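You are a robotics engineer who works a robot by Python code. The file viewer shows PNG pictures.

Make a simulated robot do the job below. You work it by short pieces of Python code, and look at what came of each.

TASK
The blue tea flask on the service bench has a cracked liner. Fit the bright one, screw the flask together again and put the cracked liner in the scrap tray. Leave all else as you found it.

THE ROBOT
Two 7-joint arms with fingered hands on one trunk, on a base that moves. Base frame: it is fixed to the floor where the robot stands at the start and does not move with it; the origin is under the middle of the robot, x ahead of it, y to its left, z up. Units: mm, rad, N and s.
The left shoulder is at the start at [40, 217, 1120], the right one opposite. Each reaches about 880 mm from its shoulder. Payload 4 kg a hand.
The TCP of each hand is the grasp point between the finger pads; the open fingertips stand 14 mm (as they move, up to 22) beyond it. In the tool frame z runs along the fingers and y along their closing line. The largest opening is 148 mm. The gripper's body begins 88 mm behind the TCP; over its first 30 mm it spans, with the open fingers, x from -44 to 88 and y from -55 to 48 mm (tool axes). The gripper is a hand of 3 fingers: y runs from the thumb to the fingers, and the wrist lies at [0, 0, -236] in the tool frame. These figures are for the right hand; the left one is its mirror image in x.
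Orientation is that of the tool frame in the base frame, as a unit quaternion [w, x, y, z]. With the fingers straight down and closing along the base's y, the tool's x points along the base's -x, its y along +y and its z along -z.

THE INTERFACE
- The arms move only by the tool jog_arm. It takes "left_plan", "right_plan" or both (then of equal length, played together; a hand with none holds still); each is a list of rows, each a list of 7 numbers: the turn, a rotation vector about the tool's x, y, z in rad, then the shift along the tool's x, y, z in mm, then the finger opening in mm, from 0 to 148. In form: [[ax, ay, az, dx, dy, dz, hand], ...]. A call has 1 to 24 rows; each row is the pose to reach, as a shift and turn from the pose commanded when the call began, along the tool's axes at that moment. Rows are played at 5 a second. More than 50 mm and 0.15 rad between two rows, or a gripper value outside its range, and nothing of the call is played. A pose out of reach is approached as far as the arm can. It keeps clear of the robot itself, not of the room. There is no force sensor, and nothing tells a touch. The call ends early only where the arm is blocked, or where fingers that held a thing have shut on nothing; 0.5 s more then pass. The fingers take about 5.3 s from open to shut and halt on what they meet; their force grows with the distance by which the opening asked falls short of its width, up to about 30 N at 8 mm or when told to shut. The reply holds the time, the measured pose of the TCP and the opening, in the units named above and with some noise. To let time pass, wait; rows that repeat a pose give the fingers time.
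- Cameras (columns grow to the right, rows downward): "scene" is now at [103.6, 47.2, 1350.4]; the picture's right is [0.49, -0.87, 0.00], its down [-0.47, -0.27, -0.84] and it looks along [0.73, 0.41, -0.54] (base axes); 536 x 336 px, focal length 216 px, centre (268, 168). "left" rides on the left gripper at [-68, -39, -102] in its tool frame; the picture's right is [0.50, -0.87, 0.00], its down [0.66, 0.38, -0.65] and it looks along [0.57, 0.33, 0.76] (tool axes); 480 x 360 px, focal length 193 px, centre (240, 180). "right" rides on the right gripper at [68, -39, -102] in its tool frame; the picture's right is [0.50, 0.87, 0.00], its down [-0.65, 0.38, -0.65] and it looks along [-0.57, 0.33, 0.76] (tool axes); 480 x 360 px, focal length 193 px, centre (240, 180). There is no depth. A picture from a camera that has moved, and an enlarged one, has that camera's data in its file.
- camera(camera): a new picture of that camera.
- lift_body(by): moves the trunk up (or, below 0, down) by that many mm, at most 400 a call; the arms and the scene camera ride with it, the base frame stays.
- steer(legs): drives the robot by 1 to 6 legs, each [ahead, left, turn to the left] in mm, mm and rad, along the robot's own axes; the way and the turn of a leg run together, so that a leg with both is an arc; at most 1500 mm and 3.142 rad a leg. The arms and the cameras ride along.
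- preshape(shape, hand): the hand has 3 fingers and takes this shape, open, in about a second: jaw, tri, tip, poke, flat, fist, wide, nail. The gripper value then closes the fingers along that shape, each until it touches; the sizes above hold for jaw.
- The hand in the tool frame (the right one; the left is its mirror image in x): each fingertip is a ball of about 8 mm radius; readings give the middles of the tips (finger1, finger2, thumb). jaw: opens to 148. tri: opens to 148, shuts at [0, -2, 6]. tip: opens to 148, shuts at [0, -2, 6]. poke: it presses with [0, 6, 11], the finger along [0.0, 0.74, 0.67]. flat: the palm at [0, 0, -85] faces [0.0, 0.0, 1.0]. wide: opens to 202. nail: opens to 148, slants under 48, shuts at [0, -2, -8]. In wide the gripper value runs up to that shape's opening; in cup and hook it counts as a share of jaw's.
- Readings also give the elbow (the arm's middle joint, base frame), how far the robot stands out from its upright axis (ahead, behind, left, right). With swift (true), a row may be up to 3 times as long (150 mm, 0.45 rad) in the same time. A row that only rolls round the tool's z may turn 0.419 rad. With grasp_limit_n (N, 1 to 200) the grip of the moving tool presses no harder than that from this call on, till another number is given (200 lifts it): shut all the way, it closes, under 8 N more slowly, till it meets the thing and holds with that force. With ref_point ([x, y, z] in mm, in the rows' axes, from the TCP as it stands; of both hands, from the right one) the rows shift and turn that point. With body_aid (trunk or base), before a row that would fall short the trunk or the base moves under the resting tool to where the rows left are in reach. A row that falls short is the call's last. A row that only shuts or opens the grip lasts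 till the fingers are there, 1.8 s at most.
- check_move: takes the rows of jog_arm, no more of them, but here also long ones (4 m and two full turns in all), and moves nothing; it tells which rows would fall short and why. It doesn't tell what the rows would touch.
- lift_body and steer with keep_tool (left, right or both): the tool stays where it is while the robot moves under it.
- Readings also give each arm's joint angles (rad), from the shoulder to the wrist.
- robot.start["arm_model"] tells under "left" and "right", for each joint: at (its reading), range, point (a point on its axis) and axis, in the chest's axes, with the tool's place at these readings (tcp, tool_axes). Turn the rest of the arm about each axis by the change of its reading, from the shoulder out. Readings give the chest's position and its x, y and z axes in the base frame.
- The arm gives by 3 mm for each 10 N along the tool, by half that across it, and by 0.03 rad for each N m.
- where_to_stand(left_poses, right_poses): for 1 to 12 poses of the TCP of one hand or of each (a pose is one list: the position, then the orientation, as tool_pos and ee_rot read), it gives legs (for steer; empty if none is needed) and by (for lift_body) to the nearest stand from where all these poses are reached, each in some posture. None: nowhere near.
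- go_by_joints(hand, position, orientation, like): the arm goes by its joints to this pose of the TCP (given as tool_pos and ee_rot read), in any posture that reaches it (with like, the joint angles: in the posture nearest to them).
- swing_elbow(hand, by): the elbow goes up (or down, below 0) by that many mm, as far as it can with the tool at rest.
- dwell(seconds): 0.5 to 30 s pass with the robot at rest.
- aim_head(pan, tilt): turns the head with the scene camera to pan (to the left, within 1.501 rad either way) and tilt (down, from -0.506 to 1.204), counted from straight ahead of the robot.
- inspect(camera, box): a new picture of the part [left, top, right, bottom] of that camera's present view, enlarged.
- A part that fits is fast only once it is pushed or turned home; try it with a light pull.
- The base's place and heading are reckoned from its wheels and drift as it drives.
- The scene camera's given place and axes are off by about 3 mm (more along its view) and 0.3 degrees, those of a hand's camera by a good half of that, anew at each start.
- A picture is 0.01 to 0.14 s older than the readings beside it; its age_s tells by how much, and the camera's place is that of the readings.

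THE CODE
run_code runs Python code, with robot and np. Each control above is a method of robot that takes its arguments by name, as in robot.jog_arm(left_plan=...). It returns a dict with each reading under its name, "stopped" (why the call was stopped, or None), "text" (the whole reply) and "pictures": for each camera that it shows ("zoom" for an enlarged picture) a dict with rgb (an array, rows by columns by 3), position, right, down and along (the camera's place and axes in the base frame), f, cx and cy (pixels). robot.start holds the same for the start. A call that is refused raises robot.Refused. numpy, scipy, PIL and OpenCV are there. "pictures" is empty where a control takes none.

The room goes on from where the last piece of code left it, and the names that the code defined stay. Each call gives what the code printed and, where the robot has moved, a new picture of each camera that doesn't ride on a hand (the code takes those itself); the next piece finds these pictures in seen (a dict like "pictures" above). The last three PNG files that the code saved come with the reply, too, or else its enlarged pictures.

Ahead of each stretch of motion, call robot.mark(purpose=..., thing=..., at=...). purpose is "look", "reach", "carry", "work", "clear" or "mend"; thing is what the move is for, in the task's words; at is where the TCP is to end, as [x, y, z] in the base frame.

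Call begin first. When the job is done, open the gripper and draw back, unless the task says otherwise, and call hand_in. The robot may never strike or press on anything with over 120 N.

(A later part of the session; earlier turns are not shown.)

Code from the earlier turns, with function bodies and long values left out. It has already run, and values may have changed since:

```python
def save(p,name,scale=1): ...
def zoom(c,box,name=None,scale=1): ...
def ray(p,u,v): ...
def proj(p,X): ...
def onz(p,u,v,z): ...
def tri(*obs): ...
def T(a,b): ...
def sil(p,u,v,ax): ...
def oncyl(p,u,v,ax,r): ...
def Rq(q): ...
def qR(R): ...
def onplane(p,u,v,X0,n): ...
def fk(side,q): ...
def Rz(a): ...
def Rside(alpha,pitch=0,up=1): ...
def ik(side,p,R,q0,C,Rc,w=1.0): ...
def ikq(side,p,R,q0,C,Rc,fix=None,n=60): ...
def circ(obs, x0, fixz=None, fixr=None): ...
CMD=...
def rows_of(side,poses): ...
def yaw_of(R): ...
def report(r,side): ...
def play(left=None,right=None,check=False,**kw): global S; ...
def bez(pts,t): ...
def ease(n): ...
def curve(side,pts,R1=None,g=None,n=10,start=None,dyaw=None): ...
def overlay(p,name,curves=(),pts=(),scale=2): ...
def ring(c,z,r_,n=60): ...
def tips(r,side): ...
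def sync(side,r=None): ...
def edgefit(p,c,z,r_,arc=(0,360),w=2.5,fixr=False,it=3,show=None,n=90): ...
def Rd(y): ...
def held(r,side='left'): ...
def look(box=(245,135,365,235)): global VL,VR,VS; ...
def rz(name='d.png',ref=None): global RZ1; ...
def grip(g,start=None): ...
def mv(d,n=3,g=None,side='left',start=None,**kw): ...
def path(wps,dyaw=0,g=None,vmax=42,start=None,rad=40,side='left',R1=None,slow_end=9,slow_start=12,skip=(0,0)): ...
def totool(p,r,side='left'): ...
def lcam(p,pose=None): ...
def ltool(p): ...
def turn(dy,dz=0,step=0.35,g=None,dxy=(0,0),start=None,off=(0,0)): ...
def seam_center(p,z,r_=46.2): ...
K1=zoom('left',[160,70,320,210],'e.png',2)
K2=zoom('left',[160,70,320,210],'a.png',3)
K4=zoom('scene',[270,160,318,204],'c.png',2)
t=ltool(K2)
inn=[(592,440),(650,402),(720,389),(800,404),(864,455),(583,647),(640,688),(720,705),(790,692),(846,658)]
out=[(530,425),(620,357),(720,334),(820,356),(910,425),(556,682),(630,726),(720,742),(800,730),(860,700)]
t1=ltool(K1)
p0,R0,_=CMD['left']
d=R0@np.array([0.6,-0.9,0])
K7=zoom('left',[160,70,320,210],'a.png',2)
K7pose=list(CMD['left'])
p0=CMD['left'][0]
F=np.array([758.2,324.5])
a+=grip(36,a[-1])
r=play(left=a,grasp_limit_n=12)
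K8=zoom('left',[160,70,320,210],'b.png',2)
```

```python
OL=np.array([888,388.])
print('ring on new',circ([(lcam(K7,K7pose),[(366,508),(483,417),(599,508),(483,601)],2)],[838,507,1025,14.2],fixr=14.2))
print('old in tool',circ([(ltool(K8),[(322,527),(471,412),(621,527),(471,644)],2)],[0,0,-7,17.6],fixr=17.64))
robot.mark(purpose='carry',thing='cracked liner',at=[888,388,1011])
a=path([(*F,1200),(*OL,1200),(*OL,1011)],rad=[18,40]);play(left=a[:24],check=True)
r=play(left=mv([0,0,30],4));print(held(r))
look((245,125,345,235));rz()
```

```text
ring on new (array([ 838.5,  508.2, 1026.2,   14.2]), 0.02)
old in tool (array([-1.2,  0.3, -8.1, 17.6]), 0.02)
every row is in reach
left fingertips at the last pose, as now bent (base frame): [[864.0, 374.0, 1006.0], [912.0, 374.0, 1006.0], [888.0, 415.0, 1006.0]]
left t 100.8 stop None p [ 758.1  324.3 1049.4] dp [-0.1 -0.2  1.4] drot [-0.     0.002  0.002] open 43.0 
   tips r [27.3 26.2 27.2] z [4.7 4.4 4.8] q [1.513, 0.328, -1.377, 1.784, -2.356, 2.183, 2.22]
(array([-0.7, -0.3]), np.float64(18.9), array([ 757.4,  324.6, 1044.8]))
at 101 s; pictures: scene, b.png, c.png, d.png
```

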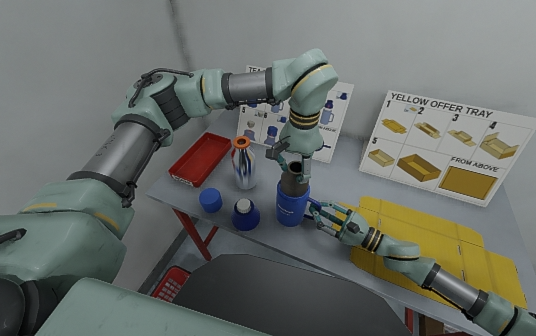

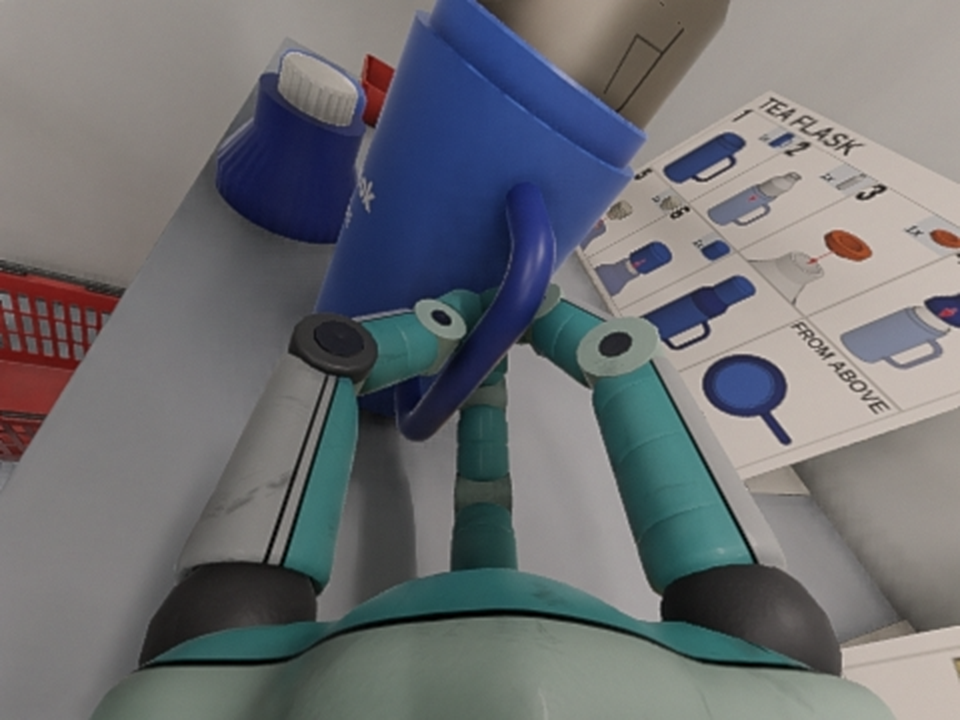

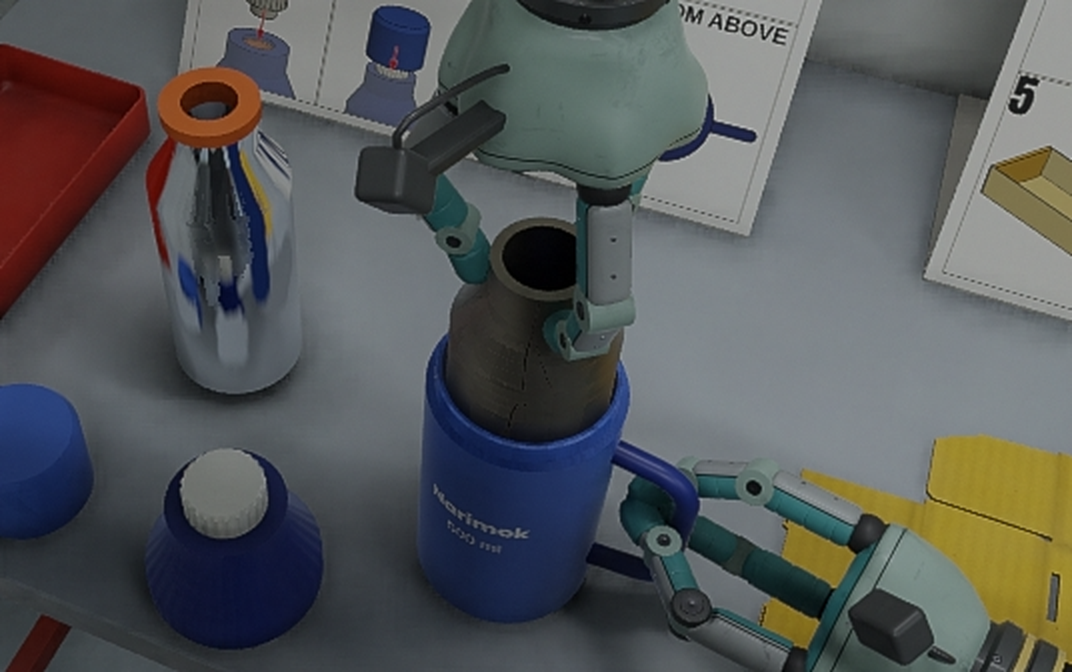

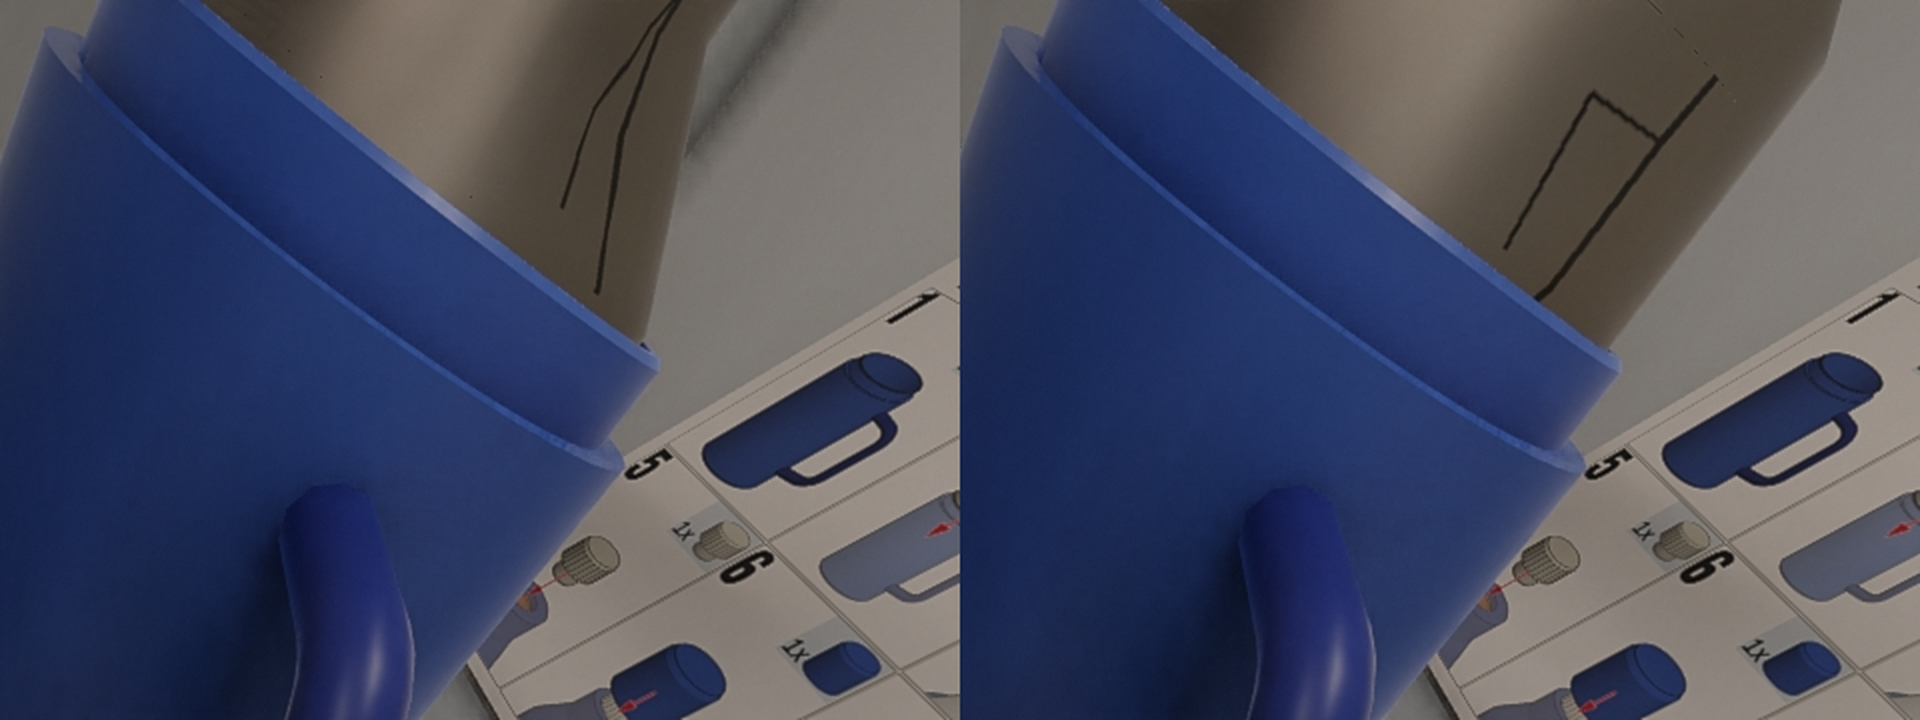

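```python
a=path([(*F,1205),(*OL,1205),(*OL,1010)],rad=[20,45],vmax=32,slow_end=5);print(len(a))
r=play(left=a);print(held(r))
M0=zoom('left',[160,40,320,210],'a.png',2)
M1=robot.camera(camera='right')['pictures']['right'];save(M1,'b.png',2)
M2=zoom('scene',[222,110,342,230],'c.png',3)
```

```text
19
left t 105.0 stop None p [ 887.9  388.3 1010.7] dp [-0.1  0.3  0.7] drot [-0.     0.002  0.002] open 42.7 
   tips r [27.3 26.9 28.1] z [4.7 4.9 5.2] q [1.506, 0.307, -1.454, 1.227, -2.33, 2.009, 1.784]
(array([-0.2, -0.6]), np.float64(19.5), array([ 887.6,  388.9, 1005.8]))
at 105 s; pictures: scene, a.png, b.png, c.png
```

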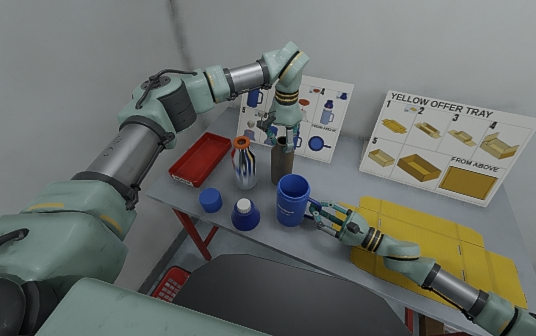

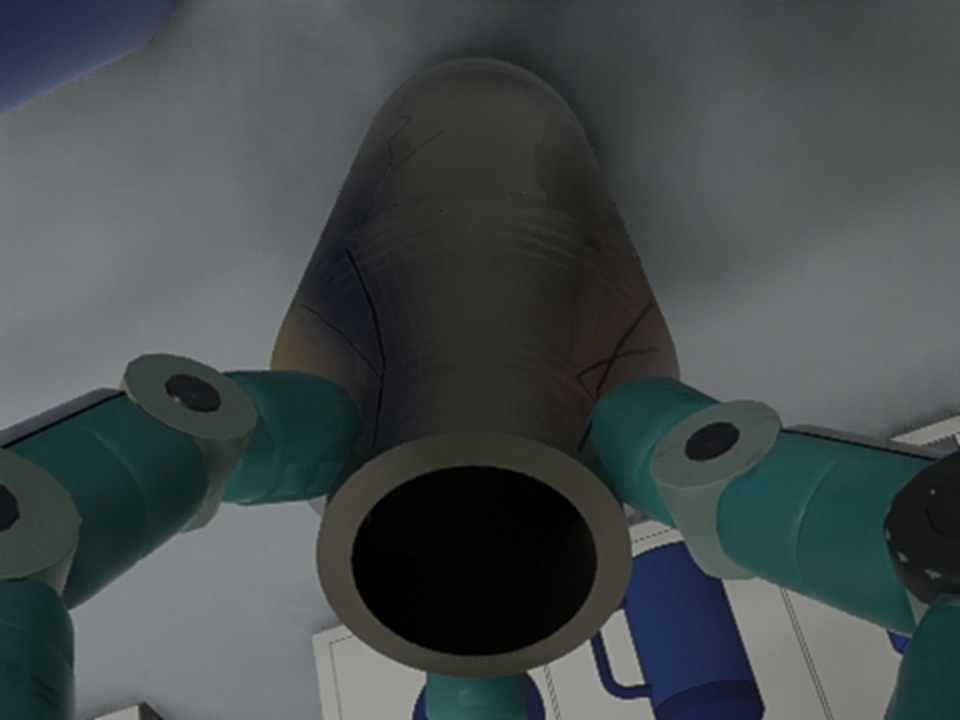

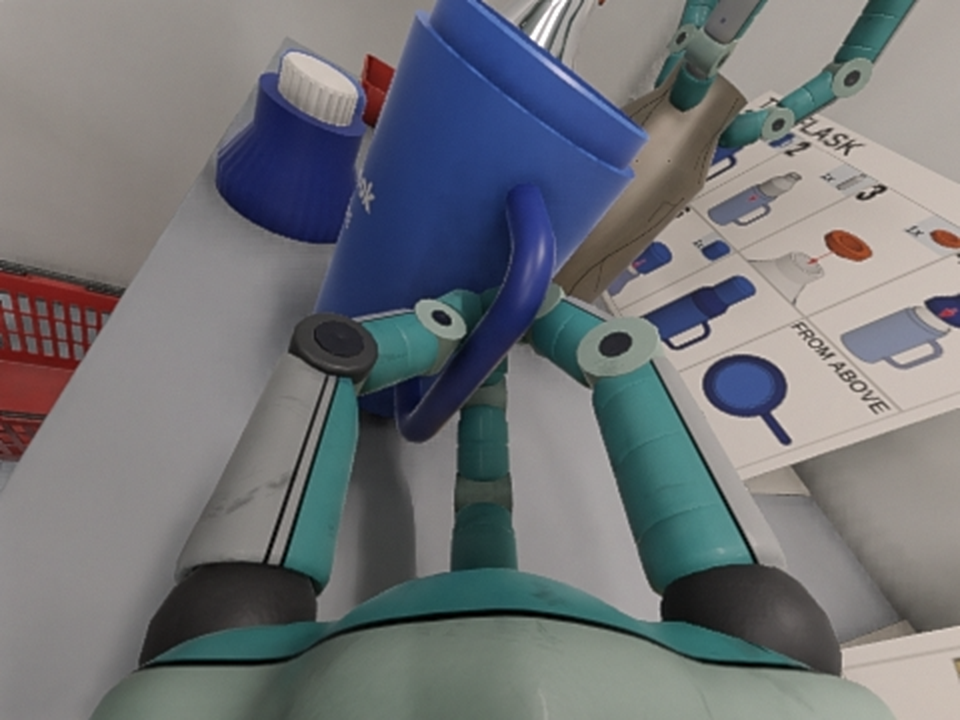

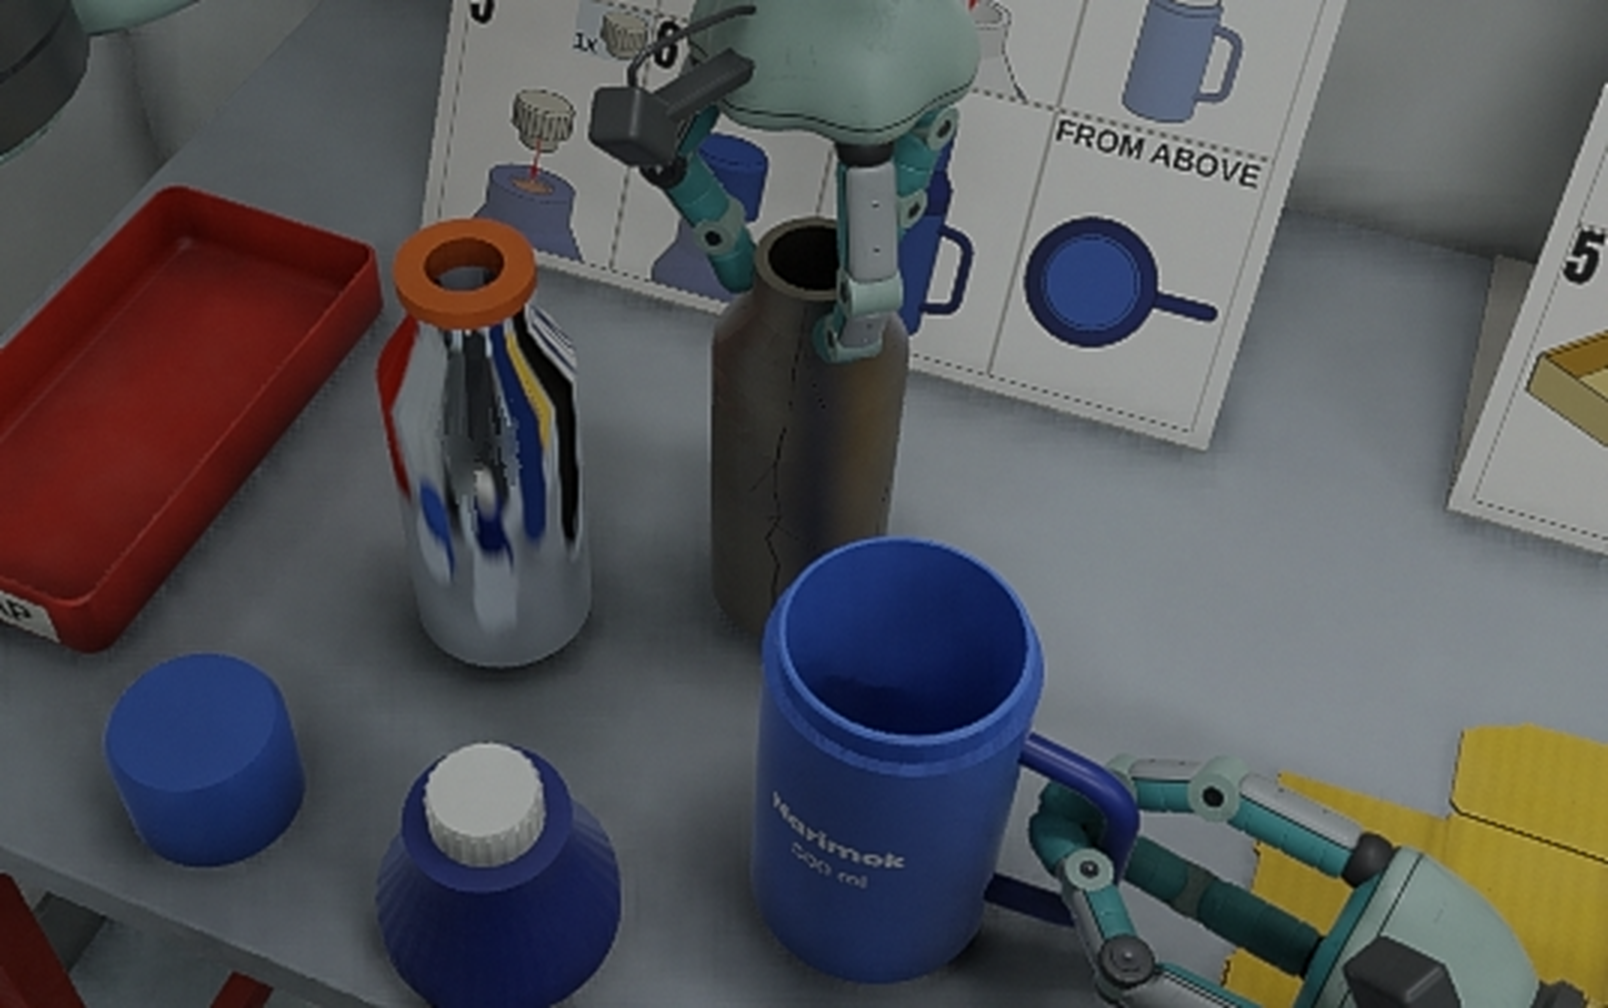

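```python
t=ltool(M0);print('top',circ([(t,[(352,560),(474,465),(597,560),(474,655)],2)],[0,0,-7,17.6],fixr=17.64),'bottom',circ([(t,[(385,103),(430,68),(477,57),(530,70),(570,105)],2)],[0,0,180,37.3],fixz=180,fixr=37.3))
robot.mark(purpose='clear',thing='cracked liner',at=[888,388,1065])
r=play(left=grip(62));M3=zoom('left',[160,40,320,210],'a.png',2);M3pose=list(CMD['left'])
NL=np.array([838.0,508.2])
robot.mark(purpose='reach',thing='bright liner',at=[838,508,1009])
a=path([(*OL,1068),(*NL,1068),(*NL,1009)],rad=22,g=68);print(len(a));a+=grip(36,a[-1])
r=play(left=a,grasp_limit_n=12);print(held(r))
M4=zoom('left',[160,40,320,210],'b.png',2)
M5=zoom('scene',[222,110,342,230],'c.png',3)
```

```text
top (array([-0.9,  0.2, -7.3, 17.6]), 0.05) bottom (array([ -1.4,   0. , 180. ,  37.3]), 0.23)
left t 106.5 stop None p [ 888.7  387.2 1009.6] dp [ 0.7 -0.8 -0.4] drot [-0.     0.002  0.002] open 62.9 
   tips r [38.3 39.3 38.4] z [5.1 6.2 4.4] q [1.504, 0.305, -1.454, 1.223, -2.332, 2.007, 1.784]
9
left t 110.9 stop None p [ 838.2  507.  1007. ] dp [ 0.2 -1.2 -2. ] drot [-0.002  0.002  0.002] open 41.5 
   tips r [28.6 28.7 27.5] z [6.  5.5 4.8] q [1.491, 0.653, -1.456, 1.546, -2.299, 1.998, 1.766]
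(array([0. , 0.8]), np.float64(20.3), array([ 838.2,  506.2, 1001.6]))
at 111 s; pictures: scene, a.png, b.png, c.png
```

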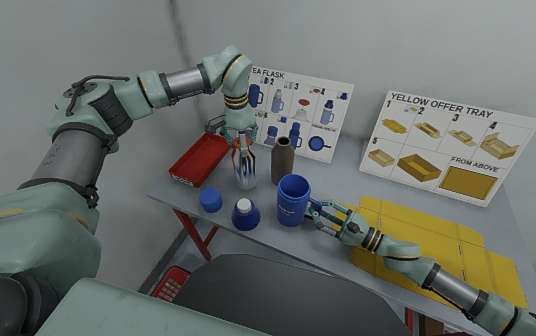

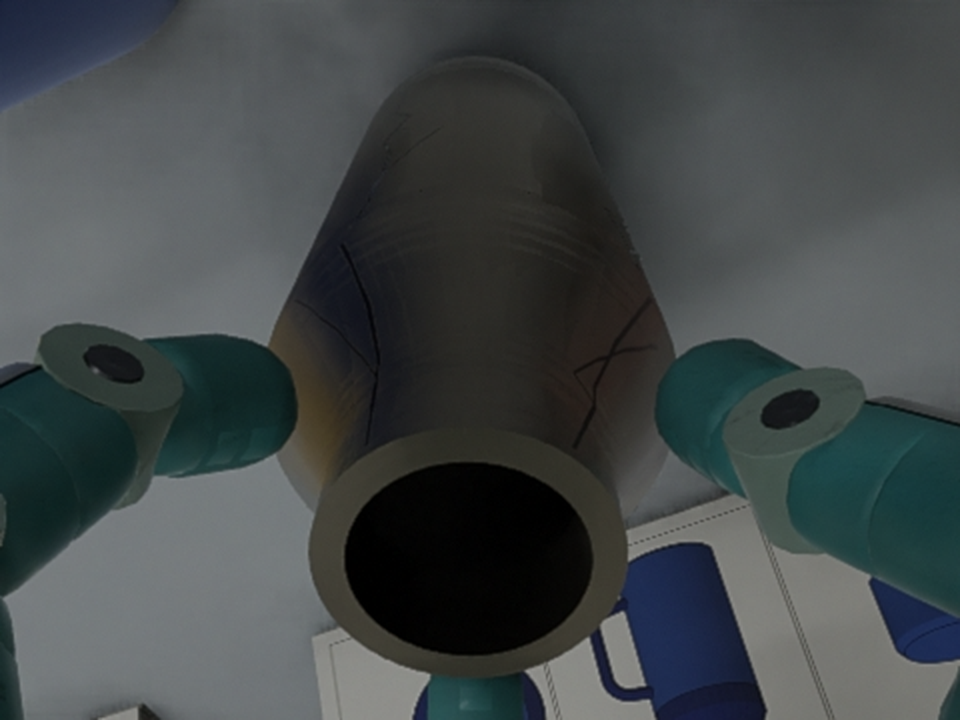

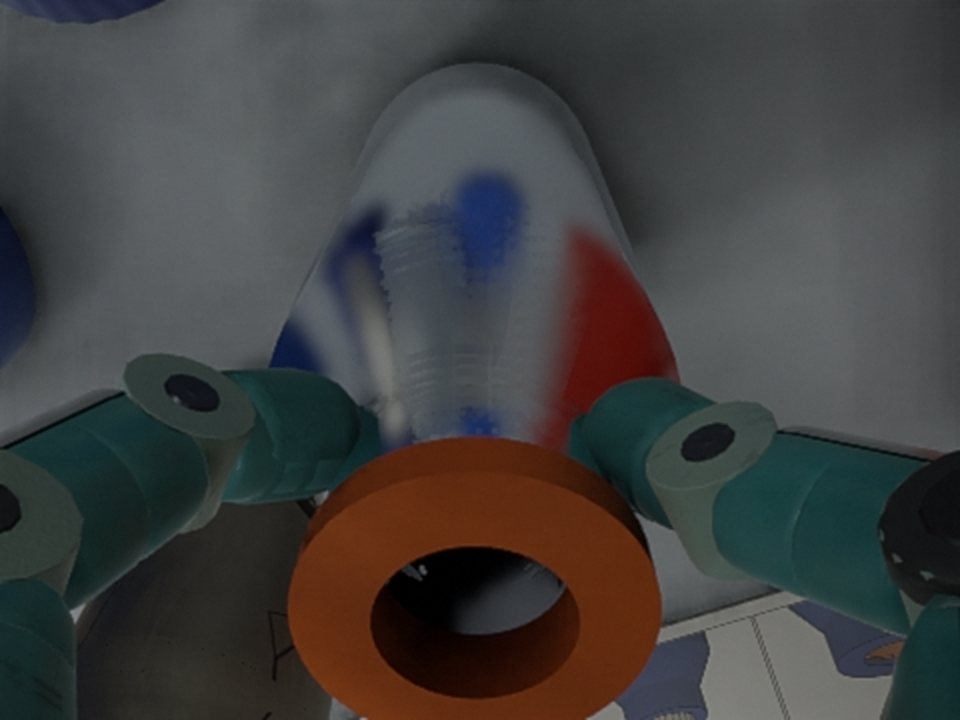

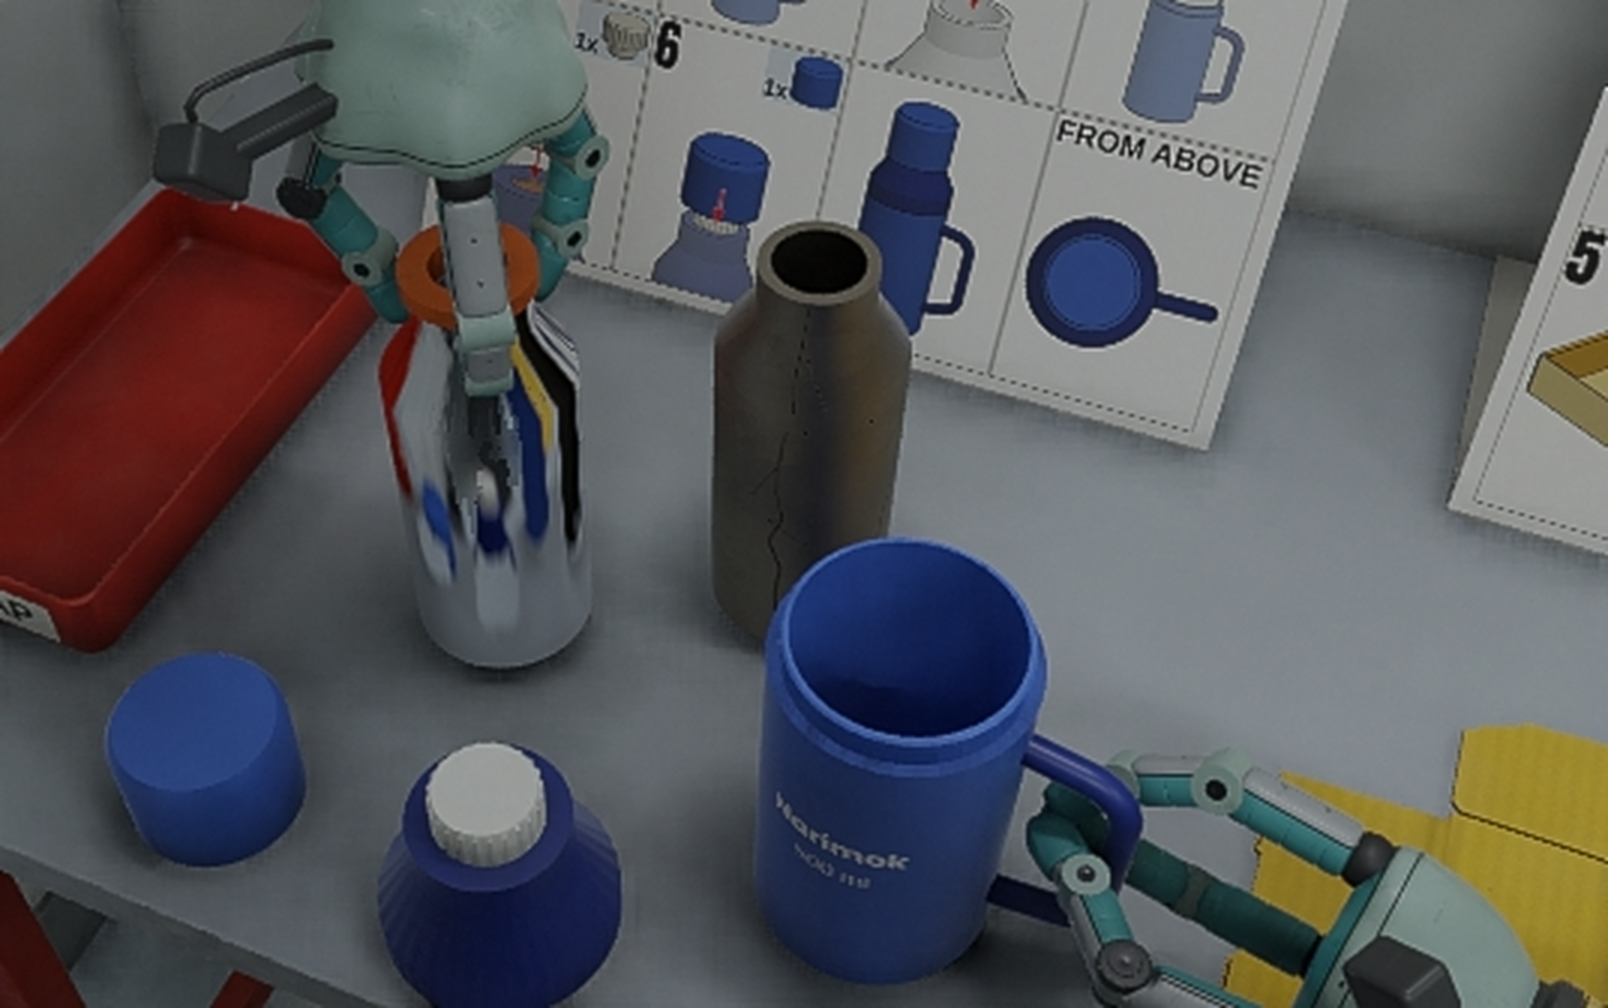

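```python
N0=zoom('scene',[270,165,318,205]);print(edgefit(N0,F,982,39.1,w=2),edgefit(K4,F,982,39.1,w=1.5,arc=(70,290)))
robot.mark(purpose='carry',thing='bright liner',at=[758,324,1017])
a=path([(*NL,1205),(*F,1205),(*F,1180)],rad=[55,18],vmax=34,slow_end=6);print(len(a))
r=play(left=a);print(held(r))
N1=zoom('left',[190,30,290,130],'a.png',3)
N2=zoom('right',[200,0,380,110],'b.png',3)
N3=zoom('scene',[262,140,326,204],'c.png',3)
```

```text
(array([757.21, 322.86]), 39.32, 1.0) (array([757.95, 324.51]), 39.31, 1.0)
16
left t 115.5 stop None p [ 758.8  325.1 1181.1] dp [0.6 0.6 1.1] drot [-0.     0.002  0.002] open 40.7 
   tips r [27.5 28.2 26.9] z [5.6 5.6 6. ] q [1.785, 0.3, -1.323, 1.656, -2.215, 2.358, 2.073]
(array([0.4, 0.6]), np.float64(19.5), array([ 759.2,  324.5, 1175.4]))
at 116 s; pictures: scene, a.png, b.png, c.png
```

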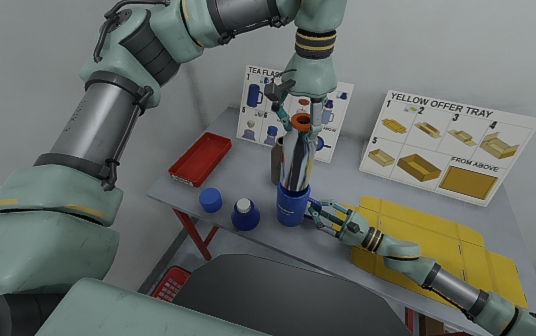

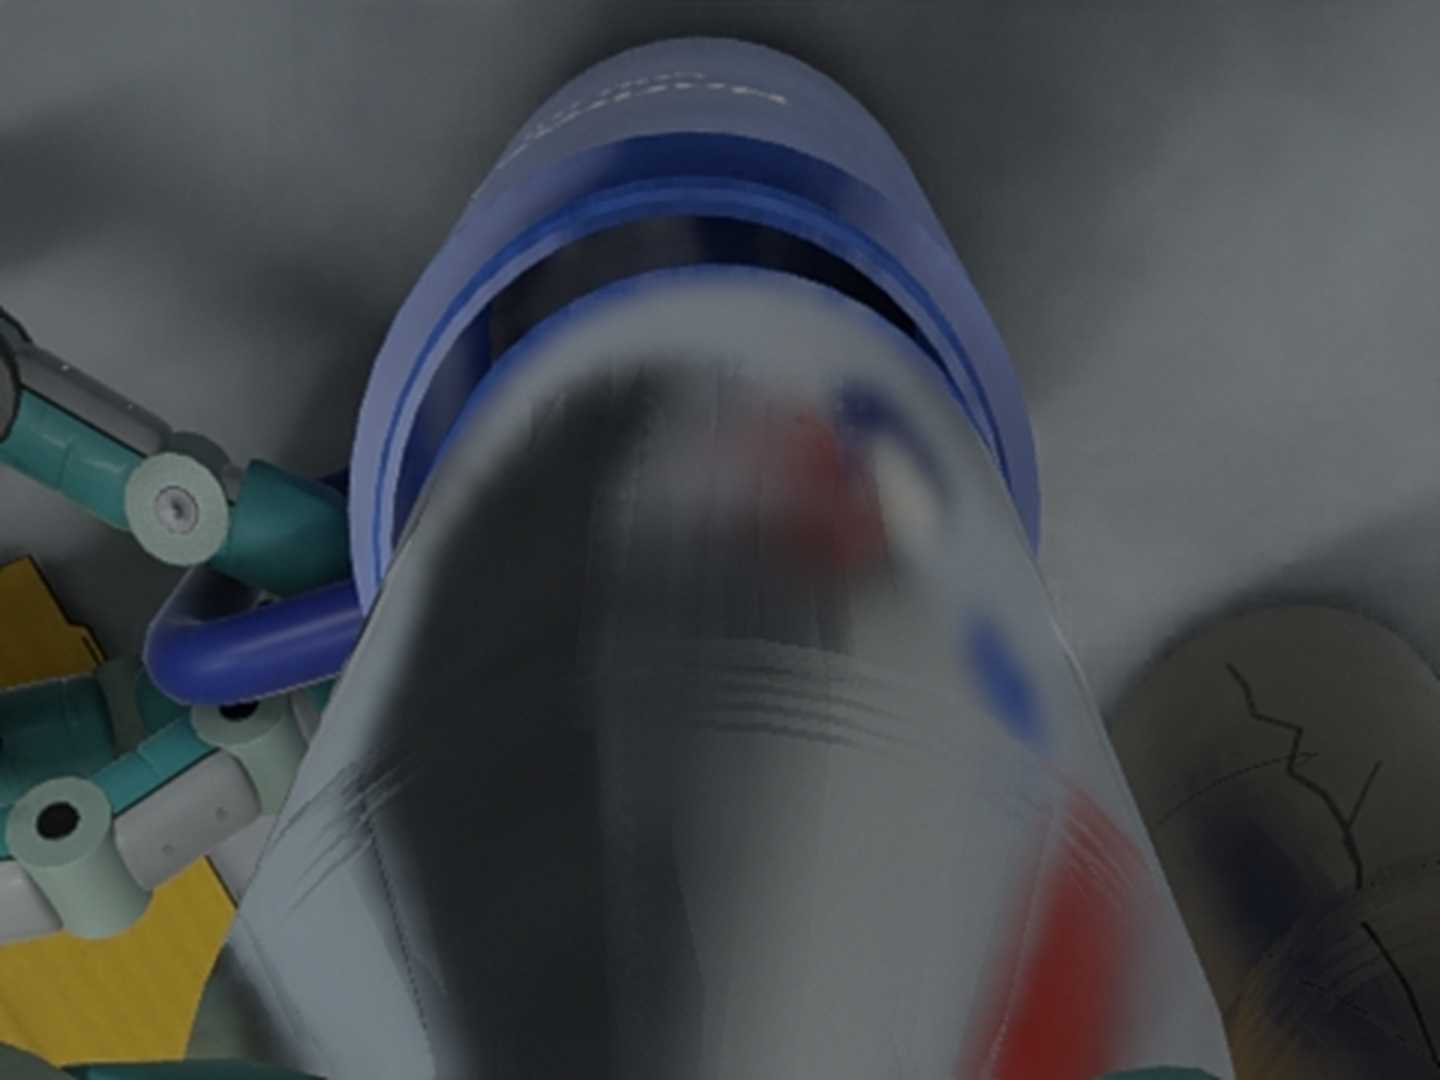

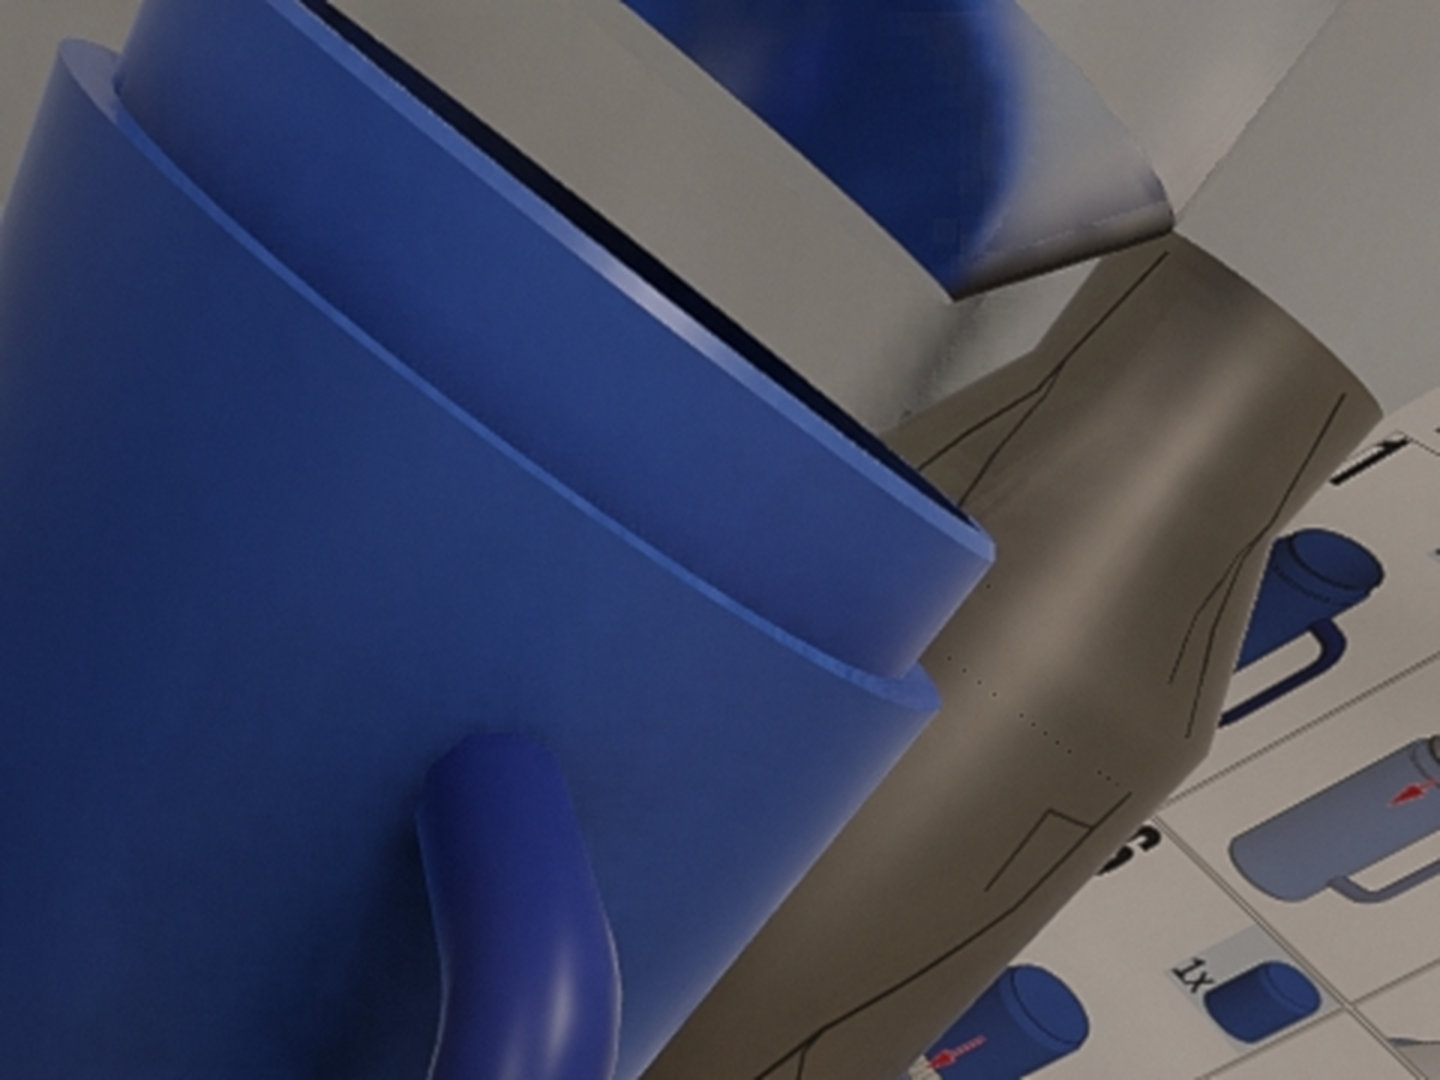

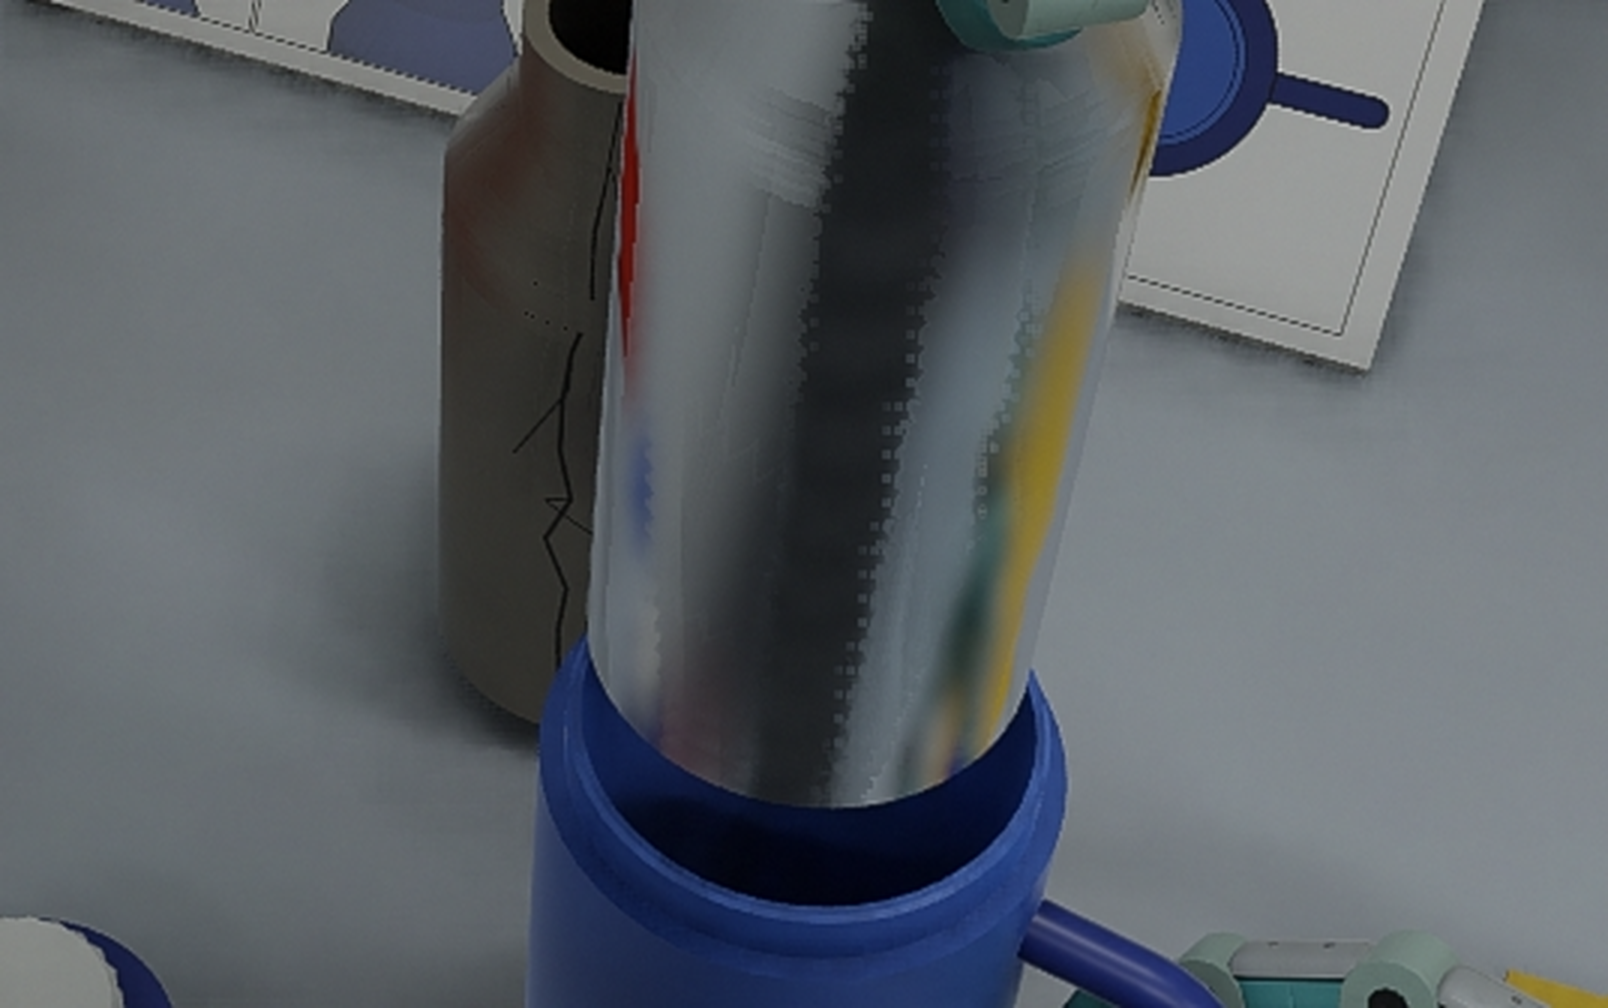

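```python
e=lcam(N1)
for uv in [(1173,222),(953,301),(996,552),(942,705),(58,45)]: print(sil(N2,uv[0]/3,uv[1]/3,F))
print('L lip',circ([(e,[(392,520),(430,385),(560,252),(700,215),(850,265),(950,375)],3)],[758,324,982,39.3],fixz=982))
for z in (1002,1005,1008):
    print(z,'L liner',circ([(e,[(460,415),(540,322),(630,277),(720,264),(830,287),(930,355),(975,425)],3)],[758,324,z,37.5],fixz=z),
     'S liner',circ([(N3,[(592,660),(640,738),(730,792),(830,807),(930,787),(1010,725)],3)],[758,324,z,37.5],fixz=z))
print('S lip',edgefit(N3,F,982,39.3,w=2,arc=(100,270)))
for uv in [(625,70),(1162,100),(589,600),(1036,640)]: print(sil(N3,uv[0]/3,uv[1]/3,F))
```

```text
(-36.3, 1004.5)
(-25.7, 992.5)
(-41.5, 981.2)
(-46.3, 970.0)
(47.5, 969.3)
L lip (array([756.6, 321.7, 982. ,  39.6]), 0.2)
1002 L liner (array([ 757.7,  324.4, 1002. ,   37.3]), 0.28) S liner (array([ 761.2,  325.3, 1002. ,   38. ]), 0.2)
1005 L liner (array([ 757. ,  324.8, 1005. ,   36.9]), 0.28) S liner (array([ 758.8,  325.1, 1005. ,   37.8]), 0.2)
1008 L liner (array([ 756.3,  325.2, 1008. ,   36.5]), 0.28) S liner (array([ 756.4,  324.9, 1008. ,   37.5]), 0.2)
S lip (array([757.06, 322.82]), 39.22, 1.0)
(37.5, 1128.7)
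(-37.0, 1136.0)
(37.6, 1008.1)
(-36.6, 1015.1)
at 116 s; pictures: none, as the robot has not moved
```

```python
F=np.array([757.3,322.2])
a=path([(*F,1171),(*F,1140)],rad=5,vmax=10,slow_end=20,slow_start=4);a+=path([(757.0,322.5,1017.3)],start=a[-1],vmax=22,slow_start=20,slow_end=4);print(len(a))
r=play(left=a);print(held(r))
N4=zoom('left',[160,70,320,230],'a.png',2)
rz();N5=zoom('scene',[262,140,326,214],'c.png',3)
```

```text
13
left t 119.3 stop None p [ 757.   323.5 1017. ] dp [ 0.   1.  -0.3] drot [-0.     0.002  0.002] open 40.4 
   tips r [27.5 28.2 26.9] z [5.6 5.6 6. ] q [1.456, 0.332, -1.4, 1.796, -2.389, 2.136, 2.248]
(array([0.4, 0.6]), np.float64(19.5), array([ 757.4,  322.9, 1011.3]))
at 119 s; pictures: scene, a.png, d.png, c.png
```

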